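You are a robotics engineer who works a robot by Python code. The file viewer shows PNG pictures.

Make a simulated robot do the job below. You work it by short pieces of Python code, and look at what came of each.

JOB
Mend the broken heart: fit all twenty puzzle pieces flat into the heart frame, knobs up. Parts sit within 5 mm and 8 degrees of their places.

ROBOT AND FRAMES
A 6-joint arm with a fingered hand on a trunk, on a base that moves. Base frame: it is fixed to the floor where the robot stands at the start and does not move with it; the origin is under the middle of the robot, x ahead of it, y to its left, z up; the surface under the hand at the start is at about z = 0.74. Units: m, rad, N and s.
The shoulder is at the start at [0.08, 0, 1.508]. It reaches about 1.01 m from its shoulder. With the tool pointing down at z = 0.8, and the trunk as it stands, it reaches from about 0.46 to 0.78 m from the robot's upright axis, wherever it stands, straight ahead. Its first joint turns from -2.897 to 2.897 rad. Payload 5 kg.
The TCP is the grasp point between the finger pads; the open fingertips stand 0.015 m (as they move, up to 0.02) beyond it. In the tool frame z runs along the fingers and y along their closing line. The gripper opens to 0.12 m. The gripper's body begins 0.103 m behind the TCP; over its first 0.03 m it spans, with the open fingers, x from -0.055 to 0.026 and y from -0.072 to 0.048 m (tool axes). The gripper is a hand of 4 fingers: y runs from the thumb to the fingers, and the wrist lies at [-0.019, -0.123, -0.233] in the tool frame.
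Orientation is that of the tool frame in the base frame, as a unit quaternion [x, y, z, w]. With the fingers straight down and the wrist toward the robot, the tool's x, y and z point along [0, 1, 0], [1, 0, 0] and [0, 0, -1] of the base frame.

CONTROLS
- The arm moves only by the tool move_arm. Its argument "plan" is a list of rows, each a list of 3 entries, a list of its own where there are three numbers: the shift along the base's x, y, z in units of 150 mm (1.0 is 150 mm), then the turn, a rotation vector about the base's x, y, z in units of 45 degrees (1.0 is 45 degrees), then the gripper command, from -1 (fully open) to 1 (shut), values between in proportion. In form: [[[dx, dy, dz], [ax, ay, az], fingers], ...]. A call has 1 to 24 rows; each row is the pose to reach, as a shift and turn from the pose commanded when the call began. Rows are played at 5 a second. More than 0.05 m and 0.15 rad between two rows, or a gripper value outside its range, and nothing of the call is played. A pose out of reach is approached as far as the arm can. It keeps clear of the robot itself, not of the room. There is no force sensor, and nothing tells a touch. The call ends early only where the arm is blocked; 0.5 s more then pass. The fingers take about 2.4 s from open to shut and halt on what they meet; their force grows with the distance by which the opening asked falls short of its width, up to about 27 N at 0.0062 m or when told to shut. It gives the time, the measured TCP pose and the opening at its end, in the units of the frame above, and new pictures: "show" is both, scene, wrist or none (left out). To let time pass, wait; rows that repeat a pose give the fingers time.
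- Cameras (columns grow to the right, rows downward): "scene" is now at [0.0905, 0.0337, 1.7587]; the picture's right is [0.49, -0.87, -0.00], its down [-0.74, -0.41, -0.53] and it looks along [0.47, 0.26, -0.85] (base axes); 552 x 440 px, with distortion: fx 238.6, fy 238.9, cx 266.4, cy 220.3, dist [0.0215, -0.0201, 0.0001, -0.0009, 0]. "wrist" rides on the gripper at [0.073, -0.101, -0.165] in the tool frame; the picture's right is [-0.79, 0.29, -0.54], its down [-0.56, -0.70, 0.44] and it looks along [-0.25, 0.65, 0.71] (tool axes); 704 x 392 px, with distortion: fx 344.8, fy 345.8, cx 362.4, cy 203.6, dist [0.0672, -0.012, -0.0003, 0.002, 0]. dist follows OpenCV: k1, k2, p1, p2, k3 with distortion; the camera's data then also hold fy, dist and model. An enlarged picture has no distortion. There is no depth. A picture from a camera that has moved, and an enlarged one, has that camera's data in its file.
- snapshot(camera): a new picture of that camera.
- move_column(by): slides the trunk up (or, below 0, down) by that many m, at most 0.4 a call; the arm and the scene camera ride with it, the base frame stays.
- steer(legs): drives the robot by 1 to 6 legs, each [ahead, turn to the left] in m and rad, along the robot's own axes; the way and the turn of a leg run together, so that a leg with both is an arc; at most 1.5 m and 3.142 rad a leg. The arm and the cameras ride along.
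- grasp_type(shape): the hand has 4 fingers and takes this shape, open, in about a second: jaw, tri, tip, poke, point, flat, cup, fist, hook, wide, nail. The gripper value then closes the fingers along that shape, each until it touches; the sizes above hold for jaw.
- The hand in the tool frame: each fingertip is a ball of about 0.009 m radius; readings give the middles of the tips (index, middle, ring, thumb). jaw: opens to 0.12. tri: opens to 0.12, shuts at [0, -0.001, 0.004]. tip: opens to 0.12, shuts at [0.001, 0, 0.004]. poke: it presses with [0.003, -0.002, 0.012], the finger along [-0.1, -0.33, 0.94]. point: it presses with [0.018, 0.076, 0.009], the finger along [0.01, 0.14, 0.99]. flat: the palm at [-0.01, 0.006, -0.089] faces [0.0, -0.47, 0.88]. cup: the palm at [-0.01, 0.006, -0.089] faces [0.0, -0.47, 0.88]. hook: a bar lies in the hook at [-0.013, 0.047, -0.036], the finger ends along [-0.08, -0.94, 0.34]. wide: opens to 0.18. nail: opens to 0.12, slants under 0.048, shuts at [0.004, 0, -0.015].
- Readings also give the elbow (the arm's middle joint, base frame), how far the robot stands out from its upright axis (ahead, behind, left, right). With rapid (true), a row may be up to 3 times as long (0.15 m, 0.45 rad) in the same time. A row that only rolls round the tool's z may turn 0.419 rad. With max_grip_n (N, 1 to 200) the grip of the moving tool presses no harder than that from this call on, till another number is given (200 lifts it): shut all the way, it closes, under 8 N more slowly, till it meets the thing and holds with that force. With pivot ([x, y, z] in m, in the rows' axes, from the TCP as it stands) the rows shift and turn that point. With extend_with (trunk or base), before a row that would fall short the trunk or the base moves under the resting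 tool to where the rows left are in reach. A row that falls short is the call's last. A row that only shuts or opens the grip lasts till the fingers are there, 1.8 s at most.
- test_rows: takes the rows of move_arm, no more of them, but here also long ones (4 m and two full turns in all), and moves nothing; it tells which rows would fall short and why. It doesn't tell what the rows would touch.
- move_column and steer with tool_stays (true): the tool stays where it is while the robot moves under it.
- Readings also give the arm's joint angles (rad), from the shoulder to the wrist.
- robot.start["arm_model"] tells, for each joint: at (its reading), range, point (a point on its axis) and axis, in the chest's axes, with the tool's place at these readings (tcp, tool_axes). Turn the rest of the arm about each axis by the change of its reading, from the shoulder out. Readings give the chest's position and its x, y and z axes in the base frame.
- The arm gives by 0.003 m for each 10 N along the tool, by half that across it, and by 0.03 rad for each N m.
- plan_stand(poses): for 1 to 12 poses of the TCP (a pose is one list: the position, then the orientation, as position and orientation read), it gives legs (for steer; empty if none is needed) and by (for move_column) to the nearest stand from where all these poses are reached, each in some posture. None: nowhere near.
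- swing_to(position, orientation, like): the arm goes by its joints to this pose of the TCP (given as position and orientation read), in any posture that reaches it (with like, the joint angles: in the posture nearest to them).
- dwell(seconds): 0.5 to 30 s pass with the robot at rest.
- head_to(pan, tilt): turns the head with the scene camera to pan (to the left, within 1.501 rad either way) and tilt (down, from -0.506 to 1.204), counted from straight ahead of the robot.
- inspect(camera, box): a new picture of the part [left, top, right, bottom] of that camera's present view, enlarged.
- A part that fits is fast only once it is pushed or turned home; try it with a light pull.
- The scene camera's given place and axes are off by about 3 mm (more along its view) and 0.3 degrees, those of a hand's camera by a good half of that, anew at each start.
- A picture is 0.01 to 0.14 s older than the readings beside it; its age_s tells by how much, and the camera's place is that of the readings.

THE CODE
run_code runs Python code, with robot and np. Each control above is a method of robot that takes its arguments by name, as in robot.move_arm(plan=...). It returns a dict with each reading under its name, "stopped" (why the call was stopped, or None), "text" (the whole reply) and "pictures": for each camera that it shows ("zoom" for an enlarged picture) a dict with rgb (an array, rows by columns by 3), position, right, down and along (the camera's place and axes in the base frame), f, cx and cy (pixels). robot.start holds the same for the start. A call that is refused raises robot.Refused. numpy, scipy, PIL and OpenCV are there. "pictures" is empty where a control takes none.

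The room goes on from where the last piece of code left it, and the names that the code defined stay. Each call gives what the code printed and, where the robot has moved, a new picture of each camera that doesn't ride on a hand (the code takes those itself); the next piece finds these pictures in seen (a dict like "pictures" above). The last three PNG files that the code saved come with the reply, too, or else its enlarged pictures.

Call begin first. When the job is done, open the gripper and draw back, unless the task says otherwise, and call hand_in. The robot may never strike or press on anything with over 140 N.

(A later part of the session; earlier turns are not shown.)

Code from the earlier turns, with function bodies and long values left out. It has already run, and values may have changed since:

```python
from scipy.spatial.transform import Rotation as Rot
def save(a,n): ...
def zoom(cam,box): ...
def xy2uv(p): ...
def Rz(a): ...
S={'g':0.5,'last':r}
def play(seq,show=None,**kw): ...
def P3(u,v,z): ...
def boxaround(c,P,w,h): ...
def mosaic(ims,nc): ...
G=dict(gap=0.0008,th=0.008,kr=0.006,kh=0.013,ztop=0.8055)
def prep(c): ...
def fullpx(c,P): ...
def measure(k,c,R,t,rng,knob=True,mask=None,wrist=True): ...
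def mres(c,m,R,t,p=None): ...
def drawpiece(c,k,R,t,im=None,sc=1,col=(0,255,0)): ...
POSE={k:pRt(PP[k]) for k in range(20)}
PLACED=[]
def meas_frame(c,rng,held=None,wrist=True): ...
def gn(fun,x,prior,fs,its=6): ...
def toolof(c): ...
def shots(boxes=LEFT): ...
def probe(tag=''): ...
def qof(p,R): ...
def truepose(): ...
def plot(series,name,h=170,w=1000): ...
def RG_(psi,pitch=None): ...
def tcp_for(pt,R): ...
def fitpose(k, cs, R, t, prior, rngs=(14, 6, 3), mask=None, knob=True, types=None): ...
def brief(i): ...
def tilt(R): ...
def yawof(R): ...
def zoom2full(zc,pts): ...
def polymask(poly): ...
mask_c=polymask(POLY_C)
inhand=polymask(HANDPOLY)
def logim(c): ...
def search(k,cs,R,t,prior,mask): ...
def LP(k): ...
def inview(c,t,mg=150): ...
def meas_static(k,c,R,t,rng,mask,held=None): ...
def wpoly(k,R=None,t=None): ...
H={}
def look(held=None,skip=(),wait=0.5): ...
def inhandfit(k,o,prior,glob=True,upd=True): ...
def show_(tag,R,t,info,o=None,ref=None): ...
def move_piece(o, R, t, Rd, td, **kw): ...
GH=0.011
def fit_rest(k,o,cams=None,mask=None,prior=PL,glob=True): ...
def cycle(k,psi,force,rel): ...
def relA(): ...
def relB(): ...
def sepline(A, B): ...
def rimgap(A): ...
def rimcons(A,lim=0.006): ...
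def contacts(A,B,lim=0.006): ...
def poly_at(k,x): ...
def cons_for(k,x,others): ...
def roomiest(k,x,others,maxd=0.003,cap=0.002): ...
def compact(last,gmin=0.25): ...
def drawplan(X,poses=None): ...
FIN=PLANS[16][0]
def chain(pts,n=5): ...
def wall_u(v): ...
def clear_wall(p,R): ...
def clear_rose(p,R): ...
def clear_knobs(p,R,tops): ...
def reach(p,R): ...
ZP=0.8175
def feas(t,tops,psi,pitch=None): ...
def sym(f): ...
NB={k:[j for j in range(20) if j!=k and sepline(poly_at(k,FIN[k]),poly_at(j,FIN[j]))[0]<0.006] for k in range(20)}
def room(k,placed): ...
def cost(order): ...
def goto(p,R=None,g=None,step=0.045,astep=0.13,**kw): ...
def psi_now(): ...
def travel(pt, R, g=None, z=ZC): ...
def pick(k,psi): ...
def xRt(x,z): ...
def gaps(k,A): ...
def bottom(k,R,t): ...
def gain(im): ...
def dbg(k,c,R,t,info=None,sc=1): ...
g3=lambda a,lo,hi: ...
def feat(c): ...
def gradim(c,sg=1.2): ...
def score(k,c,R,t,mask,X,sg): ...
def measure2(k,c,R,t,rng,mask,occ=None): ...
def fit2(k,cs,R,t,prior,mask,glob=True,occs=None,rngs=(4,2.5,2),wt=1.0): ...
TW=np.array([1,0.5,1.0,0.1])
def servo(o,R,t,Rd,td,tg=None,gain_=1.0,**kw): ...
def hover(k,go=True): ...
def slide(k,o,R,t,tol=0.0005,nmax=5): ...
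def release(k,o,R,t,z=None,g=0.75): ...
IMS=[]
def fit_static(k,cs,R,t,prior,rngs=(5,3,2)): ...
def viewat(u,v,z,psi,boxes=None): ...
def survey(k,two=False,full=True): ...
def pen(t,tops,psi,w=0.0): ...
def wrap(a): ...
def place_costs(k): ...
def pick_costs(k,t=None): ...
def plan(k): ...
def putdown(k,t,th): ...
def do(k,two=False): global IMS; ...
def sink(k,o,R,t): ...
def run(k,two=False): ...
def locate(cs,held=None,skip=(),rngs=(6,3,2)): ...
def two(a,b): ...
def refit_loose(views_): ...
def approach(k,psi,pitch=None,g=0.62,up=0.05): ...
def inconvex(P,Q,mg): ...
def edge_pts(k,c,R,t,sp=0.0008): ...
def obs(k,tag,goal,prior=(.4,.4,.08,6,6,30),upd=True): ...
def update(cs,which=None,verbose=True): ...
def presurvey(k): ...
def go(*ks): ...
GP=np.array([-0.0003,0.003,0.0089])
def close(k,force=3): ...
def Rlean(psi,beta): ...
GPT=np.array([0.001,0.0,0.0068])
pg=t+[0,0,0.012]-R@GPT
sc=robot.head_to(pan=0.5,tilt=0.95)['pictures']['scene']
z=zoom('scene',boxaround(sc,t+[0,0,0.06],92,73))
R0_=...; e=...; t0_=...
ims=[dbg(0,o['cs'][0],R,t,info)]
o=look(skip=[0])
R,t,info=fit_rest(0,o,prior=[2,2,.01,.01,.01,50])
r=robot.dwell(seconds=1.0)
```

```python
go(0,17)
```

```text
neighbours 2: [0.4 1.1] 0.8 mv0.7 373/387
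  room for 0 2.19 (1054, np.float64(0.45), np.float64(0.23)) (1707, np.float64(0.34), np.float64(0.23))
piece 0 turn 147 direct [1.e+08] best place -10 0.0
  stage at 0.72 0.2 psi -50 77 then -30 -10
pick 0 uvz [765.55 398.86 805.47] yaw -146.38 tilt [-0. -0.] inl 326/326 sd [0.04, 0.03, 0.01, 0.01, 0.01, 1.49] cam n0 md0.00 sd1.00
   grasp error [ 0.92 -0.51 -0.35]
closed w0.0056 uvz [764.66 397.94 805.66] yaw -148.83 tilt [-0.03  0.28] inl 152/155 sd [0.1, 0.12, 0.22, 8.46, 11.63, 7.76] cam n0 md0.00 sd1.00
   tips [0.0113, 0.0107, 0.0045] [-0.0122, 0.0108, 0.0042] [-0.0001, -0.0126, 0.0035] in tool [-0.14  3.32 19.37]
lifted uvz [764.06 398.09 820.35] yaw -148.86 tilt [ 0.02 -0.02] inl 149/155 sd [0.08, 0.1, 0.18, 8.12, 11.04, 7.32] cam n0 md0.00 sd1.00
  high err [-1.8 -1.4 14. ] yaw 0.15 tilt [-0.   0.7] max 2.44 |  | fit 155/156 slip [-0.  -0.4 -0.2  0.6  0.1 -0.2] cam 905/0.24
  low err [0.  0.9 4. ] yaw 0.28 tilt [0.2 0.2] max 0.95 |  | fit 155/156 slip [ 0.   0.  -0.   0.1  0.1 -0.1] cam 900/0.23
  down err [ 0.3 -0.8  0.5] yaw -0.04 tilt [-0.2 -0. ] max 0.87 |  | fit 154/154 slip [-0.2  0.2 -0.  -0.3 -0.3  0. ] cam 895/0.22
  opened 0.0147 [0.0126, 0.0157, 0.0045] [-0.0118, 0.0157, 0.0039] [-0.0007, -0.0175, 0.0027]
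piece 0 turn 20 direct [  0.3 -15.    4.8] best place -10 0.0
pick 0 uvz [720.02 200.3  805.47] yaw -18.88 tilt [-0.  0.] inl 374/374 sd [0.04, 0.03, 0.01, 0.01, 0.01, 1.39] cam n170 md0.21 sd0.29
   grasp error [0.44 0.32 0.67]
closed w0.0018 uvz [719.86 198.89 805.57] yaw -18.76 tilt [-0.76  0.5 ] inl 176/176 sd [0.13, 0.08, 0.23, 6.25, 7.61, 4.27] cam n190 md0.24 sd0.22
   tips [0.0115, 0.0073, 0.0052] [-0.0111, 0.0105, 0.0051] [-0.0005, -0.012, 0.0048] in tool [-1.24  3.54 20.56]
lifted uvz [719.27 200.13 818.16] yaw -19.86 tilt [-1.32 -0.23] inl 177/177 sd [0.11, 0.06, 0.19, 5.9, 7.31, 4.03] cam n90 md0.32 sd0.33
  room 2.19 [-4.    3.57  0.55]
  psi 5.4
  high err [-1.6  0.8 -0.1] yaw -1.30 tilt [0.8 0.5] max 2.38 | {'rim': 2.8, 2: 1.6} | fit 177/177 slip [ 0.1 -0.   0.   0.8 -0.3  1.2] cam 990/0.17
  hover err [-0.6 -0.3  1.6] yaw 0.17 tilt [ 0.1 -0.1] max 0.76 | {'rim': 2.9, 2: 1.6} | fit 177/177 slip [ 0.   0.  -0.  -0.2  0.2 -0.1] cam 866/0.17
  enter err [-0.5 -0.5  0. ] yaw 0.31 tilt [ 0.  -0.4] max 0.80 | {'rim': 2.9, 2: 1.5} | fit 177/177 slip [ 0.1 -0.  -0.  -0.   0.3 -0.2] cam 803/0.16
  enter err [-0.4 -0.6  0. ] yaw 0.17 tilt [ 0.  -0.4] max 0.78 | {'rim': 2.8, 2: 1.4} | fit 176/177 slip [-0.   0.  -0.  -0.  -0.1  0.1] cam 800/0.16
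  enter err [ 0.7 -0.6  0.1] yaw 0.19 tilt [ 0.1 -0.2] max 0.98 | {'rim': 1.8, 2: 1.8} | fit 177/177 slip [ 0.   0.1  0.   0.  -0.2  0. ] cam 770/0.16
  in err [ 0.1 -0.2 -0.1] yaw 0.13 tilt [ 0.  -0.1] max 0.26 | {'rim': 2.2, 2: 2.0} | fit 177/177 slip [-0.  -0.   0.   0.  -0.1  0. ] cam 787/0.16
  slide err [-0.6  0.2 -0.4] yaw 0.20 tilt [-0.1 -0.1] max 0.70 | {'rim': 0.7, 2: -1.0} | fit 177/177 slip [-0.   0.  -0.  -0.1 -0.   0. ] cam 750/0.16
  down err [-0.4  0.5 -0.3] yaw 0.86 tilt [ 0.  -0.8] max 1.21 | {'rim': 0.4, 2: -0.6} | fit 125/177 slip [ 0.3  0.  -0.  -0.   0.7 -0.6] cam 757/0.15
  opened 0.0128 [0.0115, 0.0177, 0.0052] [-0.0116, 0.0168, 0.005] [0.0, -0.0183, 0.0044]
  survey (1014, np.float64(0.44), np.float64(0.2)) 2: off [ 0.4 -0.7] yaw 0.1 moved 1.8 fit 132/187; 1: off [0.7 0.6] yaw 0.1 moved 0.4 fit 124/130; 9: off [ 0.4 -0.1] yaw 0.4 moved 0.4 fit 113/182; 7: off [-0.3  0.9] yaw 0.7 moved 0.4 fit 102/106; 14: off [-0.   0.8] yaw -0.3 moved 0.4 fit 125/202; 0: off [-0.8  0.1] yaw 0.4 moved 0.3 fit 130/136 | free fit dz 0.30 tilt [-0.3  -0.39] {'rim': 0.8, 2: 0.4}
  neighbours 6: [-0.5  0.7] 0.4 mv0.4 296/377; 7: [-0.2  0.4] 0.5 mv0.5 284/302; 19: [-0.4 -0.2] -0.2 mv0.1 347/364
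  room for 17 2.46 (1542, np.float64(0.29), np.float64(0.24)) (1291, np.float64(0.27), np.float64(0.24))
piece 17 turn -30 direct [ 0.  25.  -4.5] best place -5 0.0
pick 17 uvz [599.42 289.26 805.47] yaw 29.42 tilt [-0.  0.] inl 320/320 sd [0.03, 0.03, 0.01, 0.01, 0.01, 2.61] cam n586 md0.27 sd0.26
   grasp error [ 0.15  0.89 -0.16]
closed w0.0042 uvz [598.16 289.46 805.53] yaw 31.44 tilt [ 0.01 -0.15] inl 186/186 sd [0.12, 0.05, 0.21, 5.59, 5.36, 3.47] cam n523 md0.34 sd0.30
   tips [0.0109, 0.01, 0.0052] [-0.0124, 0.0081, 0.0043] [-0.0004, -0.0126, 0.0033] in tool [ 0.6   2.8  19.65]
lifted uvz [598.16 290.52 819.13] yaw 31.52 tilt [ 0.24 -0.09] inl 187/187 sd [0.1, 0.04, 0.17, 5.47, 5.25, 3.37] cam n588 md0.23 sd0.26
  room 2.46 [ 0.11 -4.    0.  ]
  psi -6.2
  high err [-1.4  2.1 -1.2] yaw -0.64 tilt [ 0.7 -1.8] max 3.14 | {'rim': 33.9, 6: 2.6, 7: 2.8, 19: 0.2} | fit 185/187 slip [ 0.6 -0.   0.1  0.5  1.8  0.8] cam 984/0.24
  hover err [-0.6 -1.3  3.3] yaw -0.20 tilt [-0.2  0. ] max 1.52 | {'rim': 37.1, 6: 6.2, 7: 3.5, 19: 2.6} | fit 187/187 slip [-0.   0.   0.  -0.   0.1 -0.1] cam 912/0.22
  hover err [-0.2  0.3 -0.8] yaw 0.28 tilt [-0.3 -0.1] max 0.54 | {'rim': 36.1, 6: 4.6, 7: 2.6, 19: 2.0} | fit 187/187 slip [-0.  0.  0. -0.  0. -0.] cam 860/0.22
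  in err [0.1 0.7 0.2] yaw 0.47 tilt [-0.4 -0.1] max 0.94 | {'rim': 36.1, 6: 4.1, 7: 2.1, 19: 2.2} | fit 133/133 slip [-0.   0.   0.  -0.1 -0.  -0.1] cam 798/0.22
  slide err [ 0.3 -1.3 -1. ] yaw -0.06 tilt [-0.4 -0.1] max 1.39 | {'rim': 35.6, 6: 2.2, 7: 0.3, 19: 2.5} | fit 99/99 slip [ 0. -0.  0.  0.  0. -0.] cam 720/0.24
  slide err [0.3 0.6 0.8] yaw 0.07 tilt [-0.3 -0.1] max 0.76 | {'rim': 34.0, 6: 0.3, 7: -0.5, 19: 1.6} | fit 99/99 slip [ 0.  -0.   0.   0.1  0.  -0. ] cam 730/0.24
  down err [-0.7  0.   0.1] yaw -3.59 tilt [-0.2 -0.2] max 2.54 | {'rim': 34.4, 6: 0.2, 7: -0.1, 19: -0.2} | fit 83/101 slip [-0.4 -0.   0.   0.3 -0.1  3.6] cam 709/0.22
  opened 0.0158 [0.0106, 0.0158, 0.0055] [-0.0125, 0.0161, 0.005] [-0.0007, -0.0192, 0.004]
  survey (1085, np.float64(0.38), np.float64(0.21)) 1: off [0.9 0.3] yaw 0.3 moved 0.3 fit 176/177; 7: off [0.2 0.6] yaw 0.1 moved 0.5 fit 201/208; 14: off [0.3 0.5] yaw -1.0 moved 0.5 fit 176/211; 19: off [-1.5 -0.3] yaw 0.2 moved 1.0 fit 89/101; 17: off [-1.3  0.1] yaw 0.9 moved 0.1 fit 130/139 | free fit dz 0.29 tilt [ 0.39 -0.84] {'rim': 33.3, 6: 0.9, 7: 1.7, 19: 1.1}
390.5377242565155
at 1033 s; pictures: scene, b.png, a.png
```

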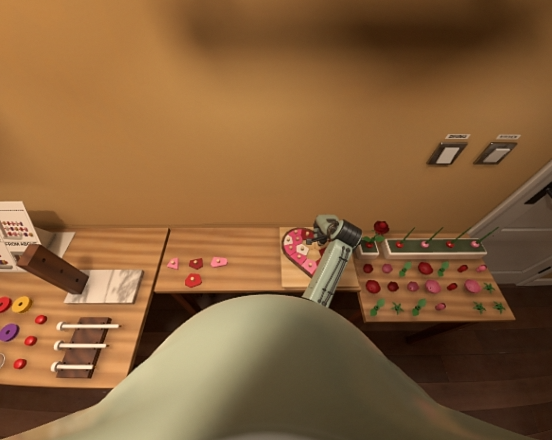

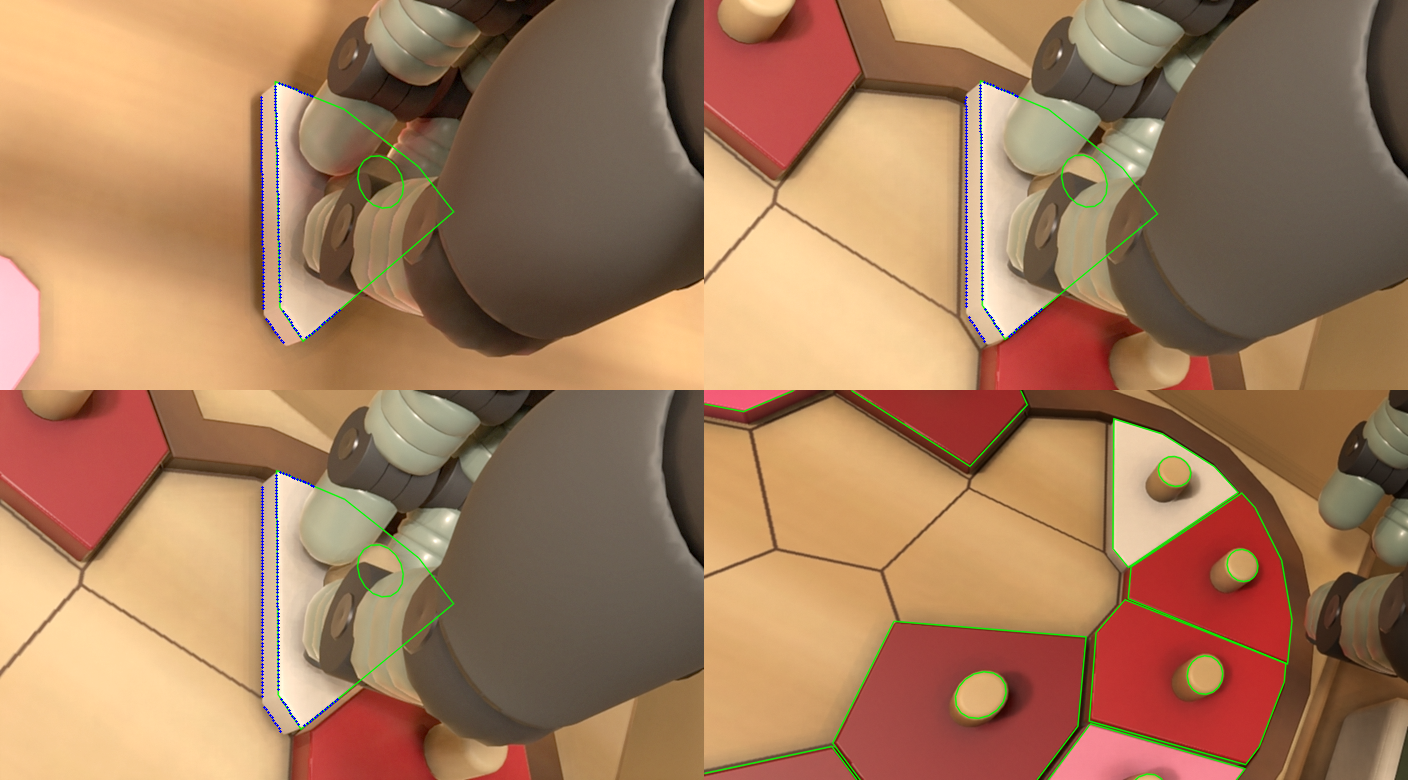

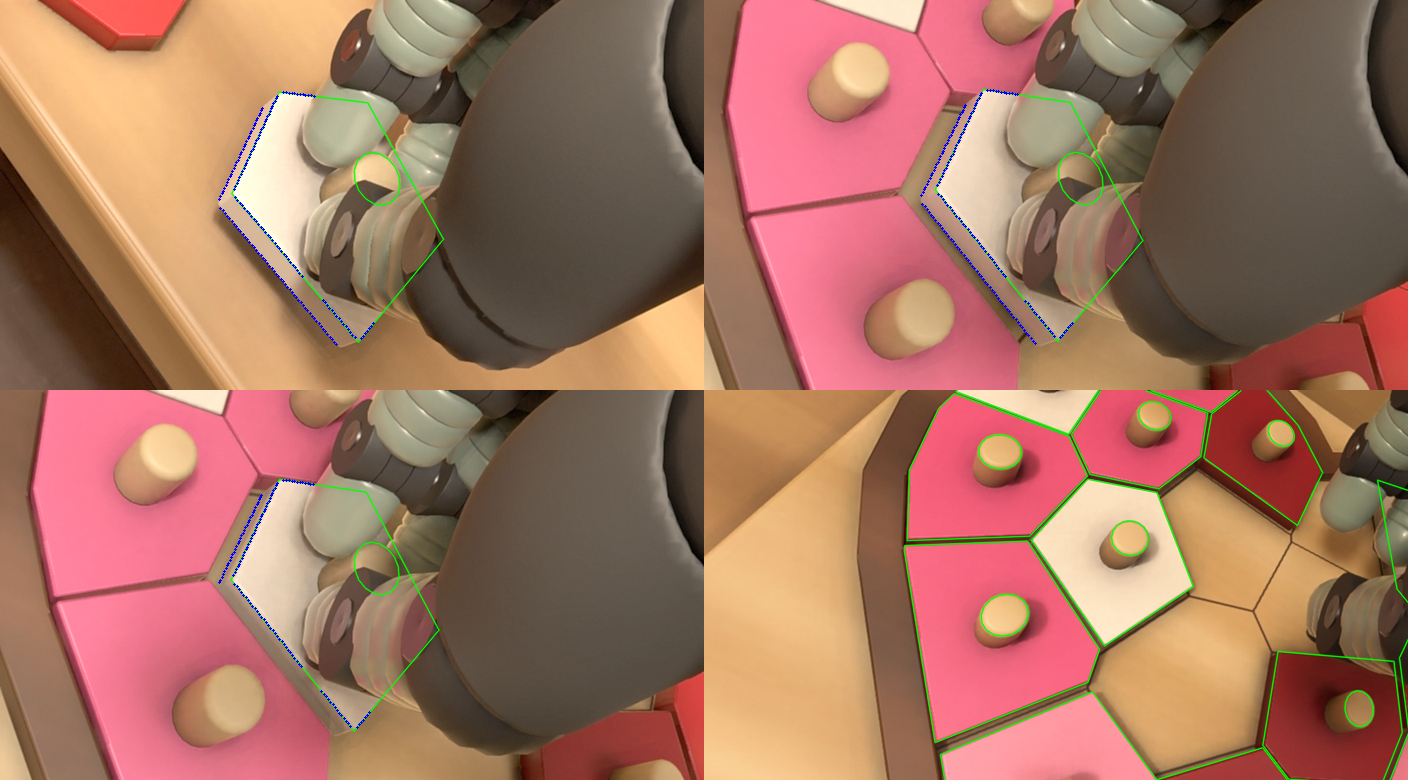

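```python
def fullsurvey(vs=[(0.76,-0.2,0.97,0),(0.79,-0.17,0.97,40),(0.66,-0.16,0.96,-45)]):
    cs=[]
    for v in vs: c,q=viewat(*v); cs+=c; print(q)
    update(cs); H['sv']=cs; ims=[]
    for c in cs:
        im=c['rgb'].copy()
        for j in PLACED:
            if inview(c,POSE[j][1]): drawpiece(c,j,*POSE[j],im=im)
        ims.append(im)
    save(mosaic(ims,2),'a.png')
def cur(j): return np.r_[POSE[j][1][:2],np.radians(yawof(POSE[j][0]))]
def rooms(rest):
    oth={j:wpoly(j) for j in PLACED}
    for k in rest:
        x,cl=roomiest(k,FIN[k],oth,0.004,0.0025); print(k,'room %.2f'%(cl*1e3),np.round(xy2uv(x[:2]-FIN[k][:2])*1e3,1),{j:round(sepline(poly_at(k,FIN[k]),oth[j])[0]*1e3,1) for j in NB[k] if j in oth}); oth[k]=poly_at(k,FIN[k])
fullsurvey(); rooms([11,10,12,16])
```

```text
(1604, np.float64(0.29), np.float64(0.26))
(1832, np.float64(0.32), np.float64(0.25))
(2184, np.float64(0.29), np.float64(0.25))
  neighbours 2: [ 0.2 -1. ] -0.0 mv0.4 426/589; 1: [0.7 0.4] 0.1 mv0.2 522/533; 9: [ 0.3 -0. ] 0.3 mv0.1 316/435; 3: [-0.4 -0.2] -0.1 mv0.2 260/260; 15: [0.  1.1] -0.2 mv0.0 287/290; 13: [-1.2 -0.2] 0.0 mv0.6 102/124; 6: [-0.4  0.8] 0.4 mv0.1 282/349; 18: [-0.3 -0.5] -0.0 mv0.1 263/264; 7: [0.1 0.6] -0.0 mv0.1 524/562; 8: [-0.3  0.2] 0.9 mv0.4 153/321; 5: [-0.6 -0.6] 0.1 mv0.2 232/285; 14: [-0.5  0.6] -0.0 mv0.8 445/586; 4: [-1.2  2.3] -0.1 mv0.1 340/428; 19: [-1.4 -0.2] 0.2 mv0.1 328/347; 0: [-0.9  0.1] 0.3 mv0.1 495/503; 17: [-1.3  0.2] 0.8 mv0.1 444/465
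11 room 1.86 [-2.3 -3.5] {7: np.float64(0.9), 14: np.float64(-0.3), 17: np.float64(1.3)}
10 room 2.23 [-4.1  0.3] {0: np.float64(-0.4), 11: np.float64(3.1), 14: np.float64(3.0)}
12 room 1.46 [-1.6  1.5] {0: np.float64(-0.5), 2: np.float64(1.3), 4: np.float64(2.3), 9: np.float64(0.5), 10: np.float64(0.3), 11: np.float64(2.8), 14: np.float64(3.9)}
16 room 0.87 [-1.  1.] {4: np.float64(-0.3), 5: np.float64(2.2), 8: np.float64(1.8), 11: np.float64(1.9), 12: np.float64(1.9), 17: np.float64(1.3), 19: np.float64(2.1)}
at 1040 s; pictures: scene, a.png
```

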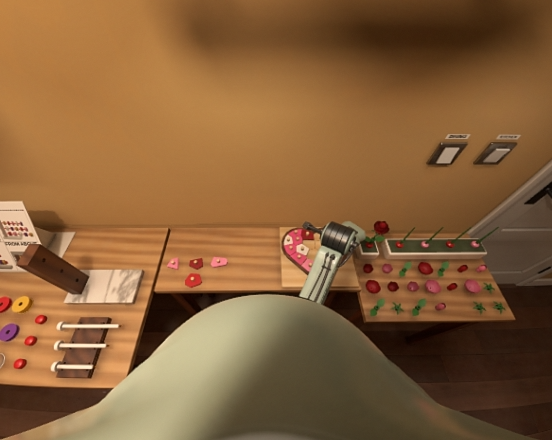

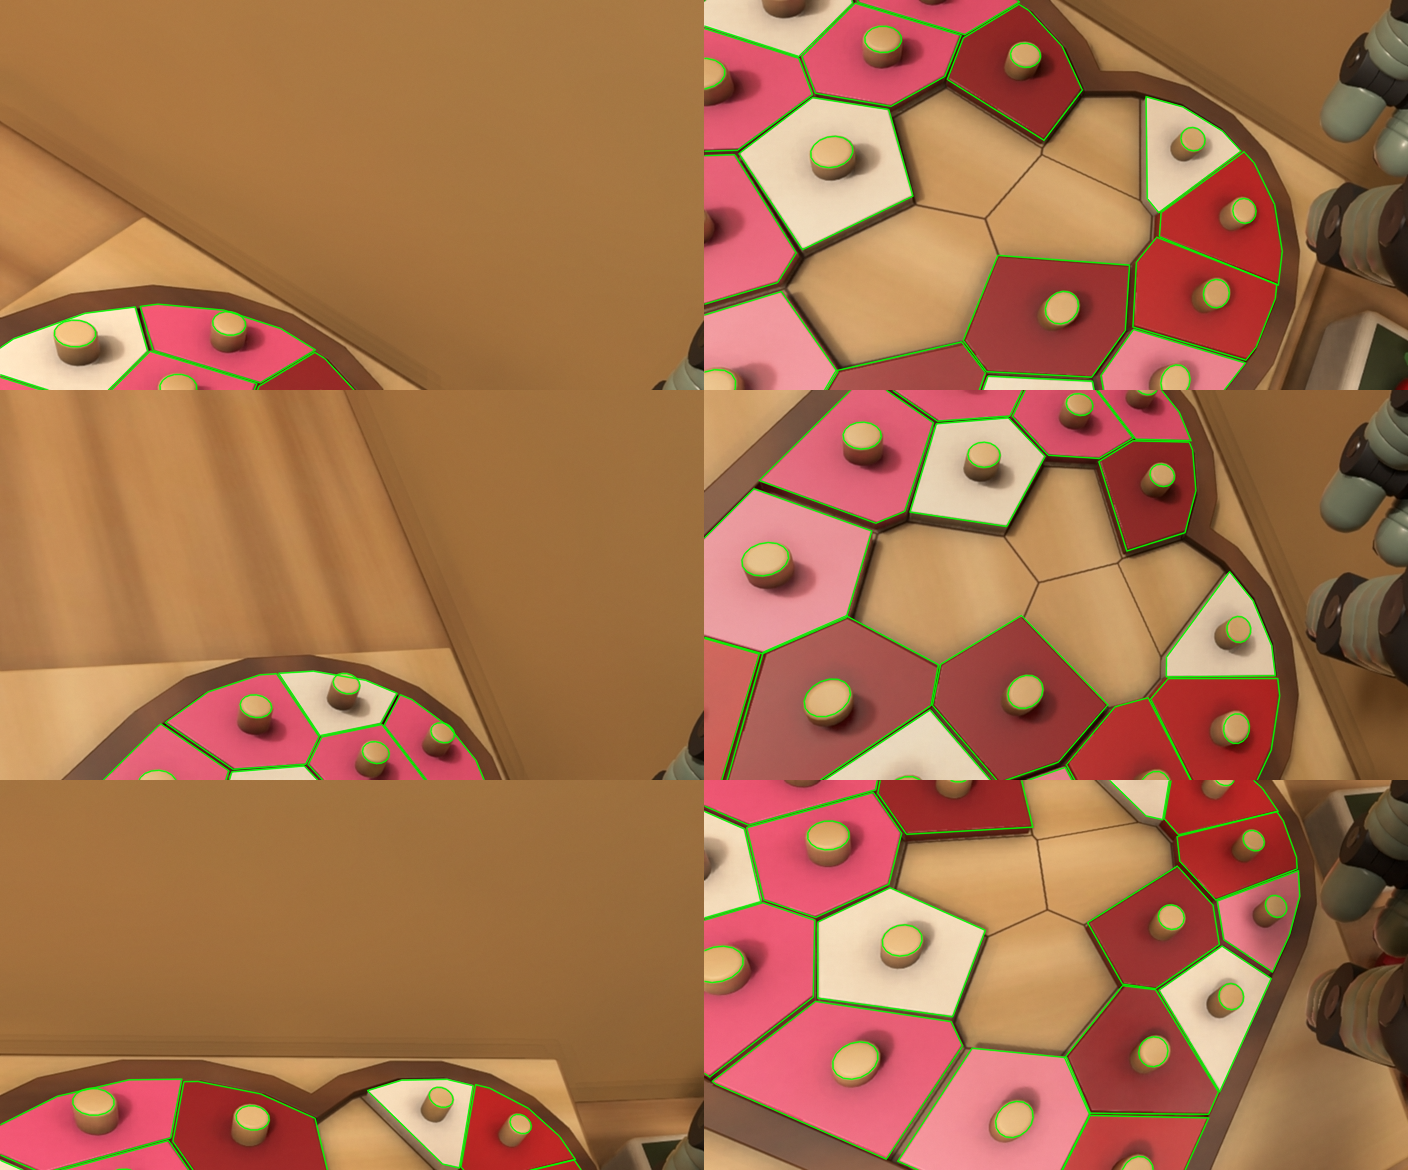

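```python
def nudge(k,psi,dist,use='fingers',maxover=0.003):
    global IMS
    IMS=[]; Rg=RG_(psi); R,t=POSE[k]; t_start=t.copy(); d=Rg[:,1]*(-1 if use=='fingers' else 1); d[2]=0; d/=np.linalg.norm(d)
    tops=[POSE[j][1] for j in PLACED if j!=k]
    for s in (0,0.005+dist): print('  knob clearance %.1f'%(clear_knobs(tcp_for(t+[0,0,GH+0.001]+d*s,Rg),Rg,tops)*1e3))
    travel(t,Rg,g=0.7); goto(tcp_for(t+[0,0,GH+0.02],Rg),Rg,step=0.02)
    o=look(skip=[k]); e=t+[0,0,GH+0.02]-(o['p']+o['R']@GP); goto(S['p']+e); goto(S['p']+[0,0,-0.0185],step=0.006)
    stall=0; moved=0
    for it in range(14):
        o=look(skip=[k]); R,t,info=fit_static(k,o['cs'],*POSE[k],[1.5,1.5,.01,.01,.01,25],rngs=(7,3,2))
        if info['inl']>50: POSE[k]=(R,t)
        e=t+[0,0,GH+0.0008]-(o['p']+o['R']@GP); et=o['R'].T@e; m=(t-t_start)@d
        print('   knob in hand',np.round(et*1e3,1),'moved %.1f'%(m*1e3),'off',np.round(xy2uv(t[:2]-FIN[k][:2])*1e3,1),'yaw %.1f'%yawof(R),info['inl'],info['tot'])
        if m>dist-0.0004: break
        if m>0.0005 and m-moved<0.0002: stall+=1
        if stall>=2 or abs(et[1])>0.0085: break
        moved=m; lat=e-d*(e@d); lat[2]=max(lat[2]*0.7,-0.001)
        step=0.002 if abs(et[1])<0.002 else min(0.0012,dist-m+0.0002)
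        goto(S['p']+d*step+lat*0.7)
    IMS.append(dbg(k,o['cs'][0],R,t,info))
    goto(S['p']-d*0.004); goto(S['p']+[0,0,0.024],step=0.006)
print([ (p,np.round(feas(POSE[4][1],[POSE[j][1] for j in PLACED if j!=4],p),3)) for p in (60,70,80)])
nudge(4,70,0.0027); ims=survey(4); save(mosaic(IMS+ims[1:],2),'a.png'); rooms([11,10,12,16])
```

```text
[(60, array([0.211, 0.097, 0.015, 0.068])), (70, array([0.15 , 0.099, 0.015, 0.059])), (80, array([0.099, 0.102, 0.014, 0.05 ]))]
  knob clearance 15.6
  knob clearance 9.6
   knob in hand [-0.9 -0.8  0.9] moved 0.2 off [-0.9  2. ] yaw -0.0 102 107
   knob in hand [-0.2  0.8  0.1] moved 0.2 off [-0.9  2. ] yaw -0.0 101 107
   knob in hand [-0.4  3.1  0.1] moved 0.1 off [-0.9  2. ] yaw -0.1 100 105
   knob in hand [ 0.1  3.9 -0.5] moved 0.3 off [-1.1  2. ] yaw -0.2 100 108
   knob in hand [-0.6  5.4  0.8] moved 0.3 off [-0.8  1.8] yaw -0.2 100 106
   knob in hand [-0.6  6.   0.5] moved 0.8 off [-0.7  1.3] yaw -0.3 96 100
   knob in hand [-0.5  6.   0. ] moved 2.3 off [-0.8 -0.3] yaw -0.2 95 100
  survey (1817, np.float64(0.29), np.float64(0.2)) 2: off [ 0.5 -1.3] yaw 0.3 moved 0.4 fit 125/154; 9: off [ 0.5 -0.2] yaw 0.5 moved 0.3 fit 86/129; 7: off [0.3 0.8] yaw -0.1 moved 0.3 fit 130/152; 8: off [-0.6  0. ] yaw 0.2 moved 0.4 fit 98/123; 5: off [-0.3 -0.4] yaw -0.5 moved 0.4 fit 83/85; 14: off [0.1 0.8] yaw -1.0 moved 0.6 fit 129/180; 4: off [-1.4  0.1] yaw -0.4 moved 0.4 fit 93/156; 19: off [-1.3  0.1] yaw 0.4 moved 0.3 fit 66/69 | free fit dz -1.53 tilt [0.78 0.76] {'rim': 29.6, 9: 1.2, 3: 0.6, 18: 0.6, 8: 1.4}
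11 room 1.87 [-2.2 -3.5] {7: np.float64(1.1), 14: np.float64(-0.2), 17: np.float64(1.3)}
10 room 2.25 [-4.1  0.3] {0: np.float64(-0.3), 11: np.float64(3.1), 14: np.float64(3.4)}
12 room 1.75 [-2.   1.3] {0: np.float64(-0.4), 2: np.float64(1.7), 4: np.float64(3.3), 9: np.float64(0.6), 10: np.float64(0.3), 11: np.float64(2.8), 14: np.float64(4.5)}
16 room 1.62 [-0.2 -0.1] {4: np.float64(1.7), 5: np.float64(1.8), 8: np.float64(2.3), 11: np.float64(1.9), 12: np.float64(1.9), 17: np.float64(1.4), 19: np.float64(2.3)}
at 1059 s; pictures: scene, a.png
```

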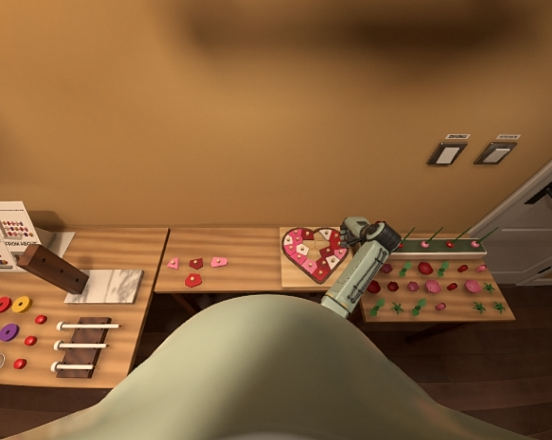

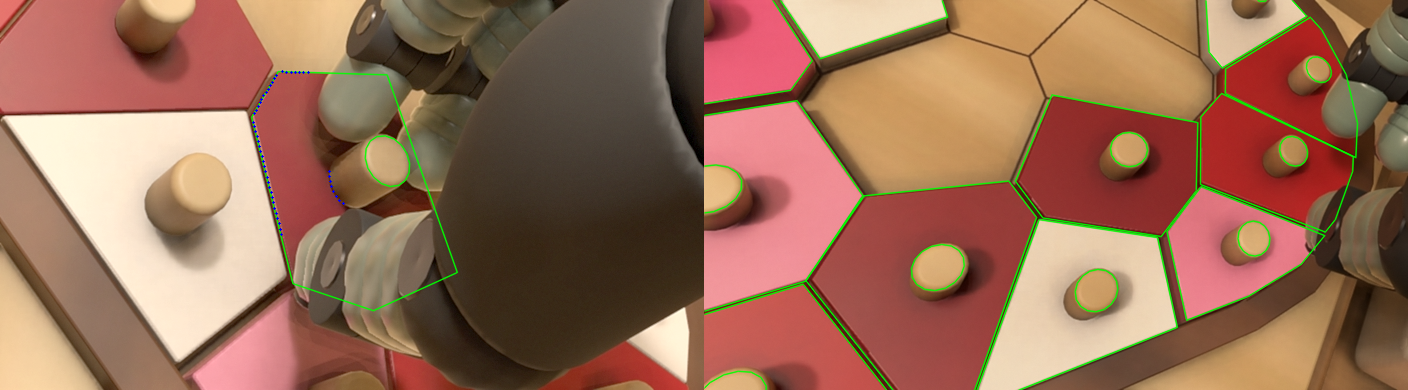

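```python
go(11,10)
```

```text
neighbours 7: [0.1 0.7] 0.0 mv0.2 326/360; 14: [-0.4  0.7] -0.1 mv0.5 242/365; 17: [-1.3  0.2] 0.8 mv0.2 280/300
  room for 11 1.86 (1352, np.float64(0.34), np.float64(0.24)) (1499, np.float64(0.29), np.float64(0.24))
piece 11 turn -16 direct [ 0.5 20.   3.5] best place 5 0.5
pick 11 uvz [670.12 381.47 805.47] yaw 17.00 tilt [0. 0.] inl 242/284 sd [0.03, 0.04, 0.01, 0.01, 0.01, 2.38] cam n307 md0.33 sd0.27
   grasp error [-0.08 -0.32 -0.5 ]
closed w0.0067 uvz [671.92 381.25 805.32] yaw 13.66 tilt [ 1.2  -0.65] inl 139/156 sd [0.12, 0.04, 0.23, 8.88, 7.23, 5.1] cam n313 md0.38 sd0.23
   tips [0.0107, 0.0111, 0.0052] [-0.011, 0.0133, 0.0034] [-0.0007, -0.0123, 0.0026] in tool [-1.22  4.27 19.58]
lifted uvz [672.9 381.1 820.1] yaw 14.07 tilt [ 2.15 -0.53] inl 137/156 sd [0.1, 0.04, 0.18, 8.79, 6.65, 4.78] cam n288 md0.30 sd0.27
  room 1.86 [-1.22 -4.    0.  ]
  psi 6.7
  high err [-3.3 -0.3 -1. ] yaw -1.22 tilt [-0.7  0.1] max 3.80 | {'rim': 36.2, 7: 6.2, 14: 4.5, 17: -0.6} | fit 142/157 slip [ 0.1 -0.1  0.2 -0.8 -0.2  1.2] cam 1159/0.21
  hover err [ 1.1 -0.3  1.2] yaw -0.06 tilt [-0.1  0. ] max 1.21 | {'rim': 31.3, 7: 5.0, 14: 0.7, 17: 2.9} | fit 126/158 slip [ 0.   0.   0.  -0.  -0.   0.1] cam 1120/0.20
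  hover err [ 0.  -0.4  0.1] yaw -0.03 tilt [-0.2  0.1] max 0.38 | {'rim': 32.4, 7: 5.3, 14: 1.8, 17: 2.1} | fit 135/158 slip [ 0. -0.  0. -0. -0. -0.] cam 1169/0.19
  enter err [0.1 0.6 0.3] yaw -0.03 tilt [-0.2  0.1] max 0.58 | {'rim': 32.2, 7: 4.4, 14: 1.7, 17: 1.6} | fit 132/159 slip [ 0. -0.  0.  0. -0.  0.] cam 1158/0.20
  enter err [0.3 0.5 0.1] yaw 0.11 tilt [-0.2  0.1] max 0.63 | {'rim': 32.0, 7: 4.4, 14: 1.5, 17: 1.8} | fit 77/112 slip [-0.1  0.1 -0.   0.   0.2 -0.1] cam 1111/0.20
  in err [0.3 0.4 0.6] yaw -0.21 tilt [-0.2 -0.2] max 0.63 | {'rim': 32.2, 7: 4.5, 14: 1.5, 17: 1.8} | fit 77/112 slip [-0.   0.1 -0.  -0.   0.3  0.3] cam 1092/0.19
  slide err [-0.5  0.6  0.1] yaw 0.71 tilt [ 0.2 -0.4] max 1.22 | {'rim': 30.5, 7: 0.3, 14: 0.1, 17: 0.6} | fit 100/109 slip [ 0.4 -0.1 -0.   0.2  0.2 -0.5] cam 981/0.19
  slide err [-0.2 -0.6 -0.7] yaw 0.02 tilt [-0.  -0.6] max 0.56 | {'rim': 30.4, 7: 1.5, 14: -0.0, 17: 1.4} | fit 86/109 slip [-0.3  0.   0.  -0.1  0.  -0.2] cam 1003/0.21
  down err [ 0.5 -0.4  0.2] yaw -0.36 tilt [ 0.  -0.3] max 0.80 | {'rim': 29.8, 7: 1.2, 14: -0.9, 17: 1.8} | fit 79/108 slip [ 0.3  0.2  0.   0.1 -0.1  0.5] cam 1015/0.19
  opened 0.0162 [0.0103, 0.0158, 0.004] [-0.0104, 0.016, 0.0034] [-0.0005, -0.0171, 0.0032]
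  survey (1209, np.float64(0.32), np.float64(0.22)) 14: off [0.2 0.3] yaw 0.6 moved 0.7 fit 126/211; 4: off [-0.1  0.4] yaw -0.1 moved 1.3 fit 67/97; 11: off [-0.5 -0.4] yaw 1.5 moved 1.9 fit 108/164 | free fit dz 2.91 tilt [2.69 1.25] {'rim': 30.1, 7: 1.2, 14: 0.6, 17: 0.9}
  neighbours 0: [-0.9  0.1] 0.3 mv0.1 249/256; 11: [-0.6  0.1] 1.2 mv0.5 169/375; 14: [0.1 0.5] 0.5 mv0.2 262/438
  room for 10 2.32 (1226, np.float64(0.43), np.float64(0.26)) (1800, np.float64(0.39), np.float64(0.26))
piece 10 turn 20 direct [  0.3 -15.    4.6] best place 0 0.0
pick 10 uvz [669.87 473.56 805.47] yaw -19.88 tilt [-0.  0.] inl 276/276 sd [0.04, 0.03, 0.01, 0.01, 0.01, 2.92] cam n0 md0.00 sd1.00
   grasp error [-0.42 -0.68 -0.38]
closed w0.0047 uvz [672.62 474.18 805.51] yaw -24.02 tilt [-0.64 -0.05] inl 129/131 sd [0.13, 0.07, 0.25, 6.19, 9.09, 3.09] cam n0 md0.00 sd1.00
   tips [0.0122, 0.011, 0.0042] [-0.0106, 0.0099, 0.0044] [0.0001, -0.0112, 0.0025] in tool [ 0.26  4.58 19.52]
lifted uvz [673.1  472.45 819.18] yaw -24.26 tilt [-0.89 -0.2 ] inl 125/131 sd [0.11, 0.06, 0.19, 6.3, 8.89, 3.18] cam n0 md0.00 sd1.00
  room 2.32 [-4.   -0.51  0.57]
  psi 9.8
  high err [-1.4  0.3 -0.9] yaw -1.98 tilt [0.6 0.2] max 2.57 | {'rim': 5.0, 14: 1.7, 0: 2.5, 11: 1.7} | fit 131/134 slip [0.3 0.1 0.  0.4 0.1 2. ] cam 1295/0.19
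  hover err [-0.   0.7  1.8] yaw 2.12 tilt [ 0.5 -0.9] max 1.87 | {'rim': 2.9, 14: 1.2, 0: 2.0, 11: 2.2} | fit 129/131 slip [ 0.2  0.1 -0.   0.2  0.6 -2.2] cam 1194/0.18
  hover err [-0.2  0.2  0. ] yaw -0.80 tilt [ 0.1 -0.8] max 0.87 | {'rim': 4.1, 14: 1.8, 0: 2.4, 11: 1.9} | fit 132/135 slip [ 0.  -0.4  0.   0.1  0.5  1. ] cam 1232/0.18
  enter err [-0.1 -0.1 -0.1] yaw -0.81 tilt [ 0.2 -1.2] max 0.59 | {'rim': 4.0, 14: 2.1, 0: 2.1, 11: 2.1} | fit 132/135 slip [-0.  -0.  -0.   0.1  0.3 -0. ] cam 1189/0.18
  enter err [ 0.  -0.1  0.3] yaw -0.65 tilt [ 0.3 -1.2] max 0.45 | {'rim': 4.0, 14: 2.1, 0: 2.1, 11: 2.2} | fit 131/135 slip [ 0.   0.  -0.   0.   0.1 -0.1] cam 1193/0.18
  in err [-0.6  0.3  0.2] yaw -0.96 tilt [ 0.2 -1.4] max 1.42 | {'rim': 4.4, 14: 1.6, 0: 2.7, 11: 1.6} | fit 116/118 slip [ 0.   0.  -0.  -0.1  0.1  0.3] cam 1174/0.18
  slide err [-0.7 -0.7  0.2] yaw -2.50 tilt [0.  0.1] max 2.11 | {'rim': 1.6, 14: 2.7, 0: -1.7, 11: 3.5} | fit 135/143 slip [-0.3 -0.1  0.   0.1 -0.5  2.6] cam 1116/0.17
  slide err [-0.5 -1.   0. ] yaw -0.34 tilt [-0.   0.6] max 1.32 | {'rim': 1.4, 14: 3.7, 0: -1.3, 11: 4.1} | fit 135/141 slip [-0.   0.   0.   0.  -0.4  0.2] cam 1142/0.17
  slide err [-0.5  0.  -0.1] yaw -0.01 tilt [-0.   0.8] max 0.48 | {'rim': 1.1, 14: 2.8, 0: -0.3, 11: 3.3} | fit 135/141 slip [ 0.   0.   0.   0.  -0.2  0.1] cam 1071/0.17
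  down err [-0.4  0.1  0.3] yaw -0.07 tilt [-0.1  0.6] max 0.40 | {'rim': 1.0, 14: 2.7, 0: -0.3, 11: 3.3} | fit 137/141 slip [ 0.1  0.  -0.  -0.1  0.3  0.2] cam 1110/0.17
  opened 0.0125 [0.0108, 0.0158, 0.0048] [-0.0116, 0.0172, 0.0046] [-0.0001, -0.0173, 0.0043]
  survey (1045, np.float64(0.4), np.float64(0.22)) 2: off [ 0.4 -0.8] yaw -0.0 moved 0.6 fit 67/68; 9: off [ 0.1 -0.2] yaw 0.1 moved 0.4 fit 101/124; 4: off [-0.4  0.6] yaw -0.0 moved 0.3 fit 72/78; 0: off [ 0.7 -0.6] yaw -1.6 moved 1.8 fit 168/172; 10: off [-0.7  0.6] yaw 2.4 moved 0.1 fit 158/160 | free fit dz -0.05 tilt [-0.21 -0.41] {'rim': 0.7, 14: 2.2, 0: 0.5, 11: 3.1}
331.3401379585266
at 1141 s; pictures: scene, b.png, a.png
```

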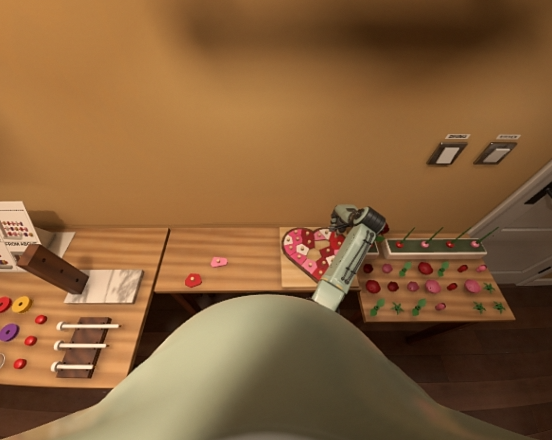

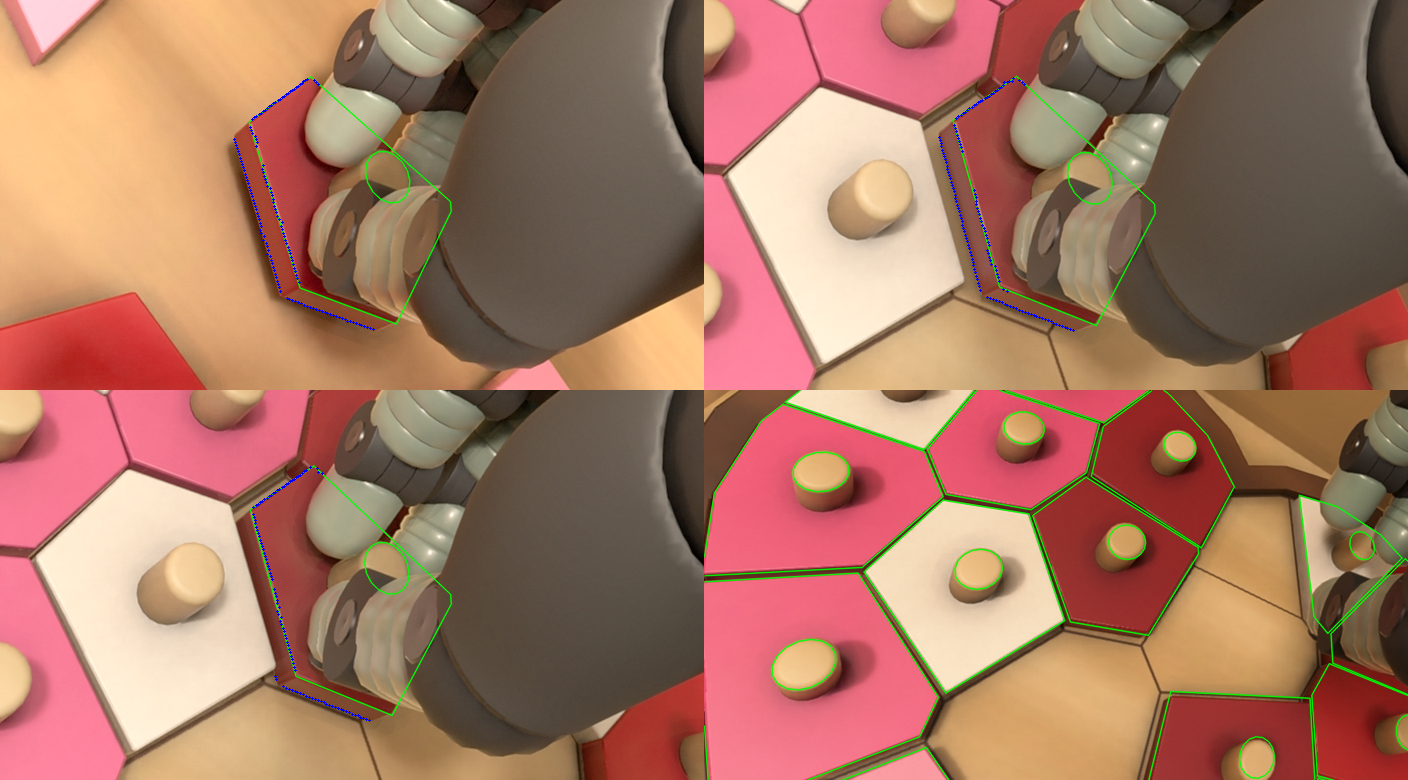

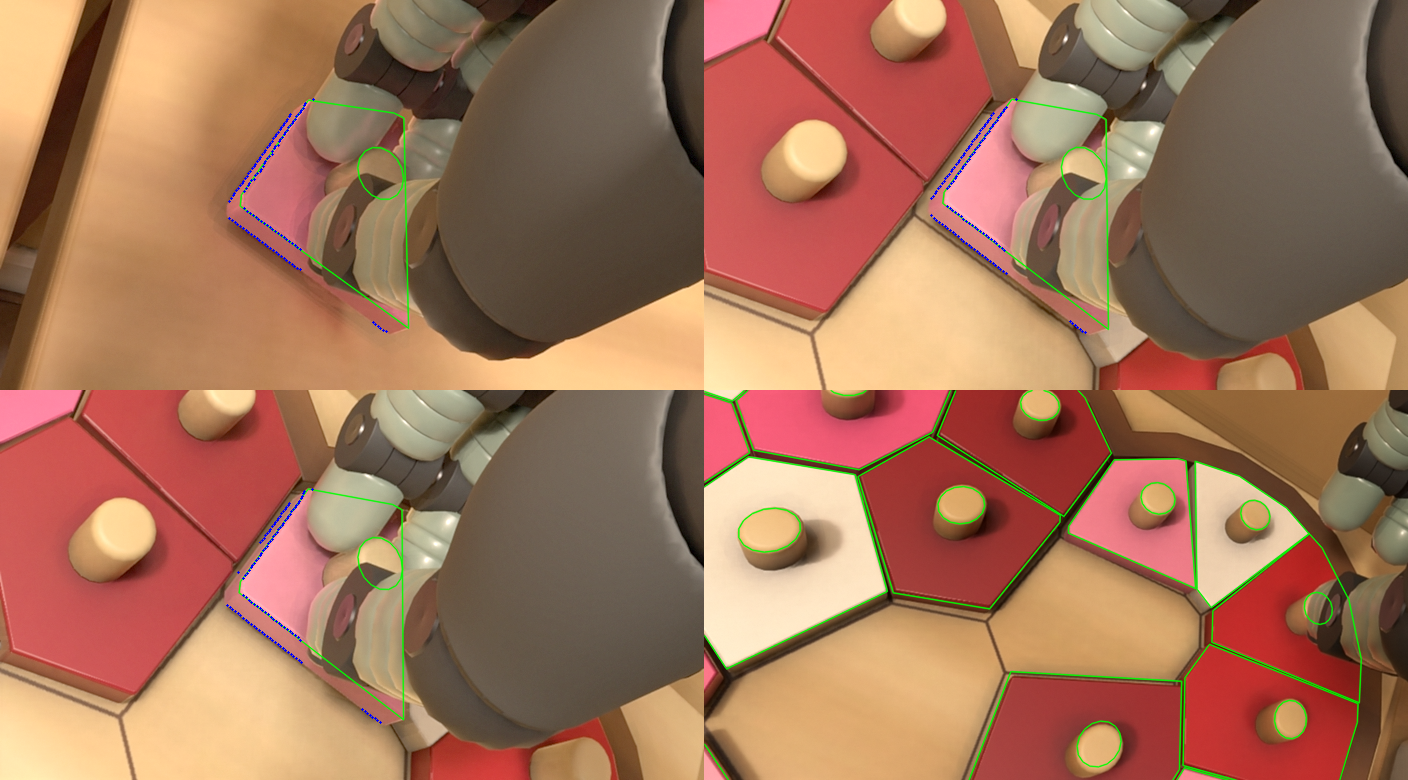

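```python
def holeviews(u,v,half=0.075):
    cs=[]
    for (du,dv,z,psi) in [(0.03,-0.06,0.93,0),(0.05,-0.03,0.93,50),(-0.04,-0.05,0.93,-60)]:
        c,q=viewat(min(u+du,0.785),v+dv,z,psi); base_=c[0]; px=fullpx(base_,P3(u,v,ZP))[0]
        for dy in(-45,45):
            b=np.array([px[0]-100,px[1]+dy-56,px[0]+100,px[1]+dy+56]); b[[1,3]]-=max(0,b[3]-392); b[[0,2]]-=min(0,b[0])
            z_=zoom('wrist',b); z_.update({a:base_[a] for a in('position','right','down','along')}); cs.append(prep(z_))
    return cs
def fit_close(k,cs,R,t,prior=(.8,.8,.01,.01,.01,25),rngs=(9,5,3,2)):
    prior=np.array(prior,float); x=np.zeros(6); ps=lambda x:(Rot.from_rotvec(x[3:]*1e-3).as_matrix()@R,t+x[:3]*1e-3); L=LP(k)
    for rng in rngs:
        ms=[]; R_,t_=ps(x)
        for c in cs:
            if not inview(c,t,120): continue
            m=measure2(k,c,R_,t_,rng,inhand)
            if m is not None and len(m['p']):
                e=np.roll(L,-1,0)-L; e/=np.linalg.norm(e,axis=1)[:,None]; on=np.c_[e[:,1],-e[:,0],0*e[:,0]][m['eid']]
                O=((m['p']+0.003*on)@R_.T+t_)[:,:2]; nb=np.zeros(len(O),bool)
                for j in PLACED:
                    if j!=k and j in NB[k]: nb|=inconvex(wpoly(j),O,0)
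                m['w']=TW[m['typ']]*m['q']*np.where(nb,0.05 if rng>4 else 0.2,1); ms.append((c,m))
            m=measure(k,c,R_,t_,rng,True)
            if m is not None:
                s=m['typ']>=3
                if s.sum()>3: m={a:m[a][s] for a in('p','n','uv','typ')}; m['w']=np.where(m['typ']==3,0.7,0.2); m['tot']=s.sum(); ms.append((c,m))
        if not ms: return R,t,dict(n=0,inl=0,tot=0,ms=[],sd=[9]*6)
        def fun(x):
            R_,t_=ps(x); return np.concatenate([mres(c,m,R_,t_) for c,m in ms]),np.concatenate([m['w'] for c,m in ms])
        x,r0,sd=gn(fun,x,1/prior,max(rng/4,0.8),its=4)
    return ps(x)+(dict(n=len(r0),tot=sum(m['tot'] for c,m in ms),inl=int((np.abs(r0)<1.3).sum()),sd=np.round(sd,2).tolist(),x=np.round(x,2).tolist(),ms=ms),)
def closeup(k,js=None):
    u,v=xy2uv(FIN[k][:2]); cs=holeviews(u,v)
    for j in js or NB[k]:
        if j not in PLACED: continue
        R,t,info=fit_close(j,cs,*POSE[j]); okk=info['inl']>80 and max(info['sd'][:2])<0.15
        print(j,'off',np.round(xy2uv(t[:2]-FIN[j][:2])*1e3,1),'yaw %.1f'%yawof(R),'change',info.get('x'),info['inl'],info['tot'],okk)
        if okk: POSE[j]=(R,t)
    ims=[]
    for c in cs:
        im=c['rgb'].copy()
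        for j in PLACED:
            if inview(c,POSE[j][1],200): drawpiece(c,j,*POSE[j],im=im)
        ims.append(im)
    H['hv']=cs; save(mosaic(ims,2),'a.png')
closeup(12); rooms([12,16])
```

```text
0 off [ 0.6 -0.7] yaw -1.7 change [-0.14, -0.07, 0.0, 0.0, -0.0, -1.8] 721 808 True
2 off [ 0.2 -0.7] yaw -0.1 change [-0.24, 0.07, -0.0, 0.0, 0.0, 3.91] 445 696 True
4 off [-1.4 -0.3] yaw -0.3 change [-0.74, -1.08, -0.0, 0.0, -0.0, -5.93] 569 817 True
9 off [ 0.2 -0.1] yaw 0.4 change [0.09, 0.17, -0.0, -0.0, 0.0, 6.12] 395 625 True
10 off [-0.9  0.5] yaw 2.2 change [-0.12, -0.06, 0.0, -0.0, -0.0, 1.37] 985 1177 True
11 off [-0.4  0.3] yaw 2.0 change [0.25, 0.35, -0.01, 0.0, 0.0, -2.73] 583 741 True
14 off [0.9 1. ] yaw 0.4 change [0.7, 0.64, -0.0, 0.0, -0.0, 1.77] 364 513 True
12 room 1.35 [-2.9  1.4] {0: np.float64(0.6), 2: np.float64(0.9), 4: np.float64(3.5), 9: np.float64(0.5), 10: np.float64(-1.4), 11: np.float64(2.6), 14: np.float64(4.4)}
16 room 1.72 [-0.3 -0.5] {4: np.float64(2.1), 5: np.float64(1.8), 8: np.float64(2.3), 11: np.float64(1.3), 12: np.float64(1.9), 17: np.float64(1.2), 19: np.float64(2.2)}
at 1148 s; pictures: scene, a.png
```

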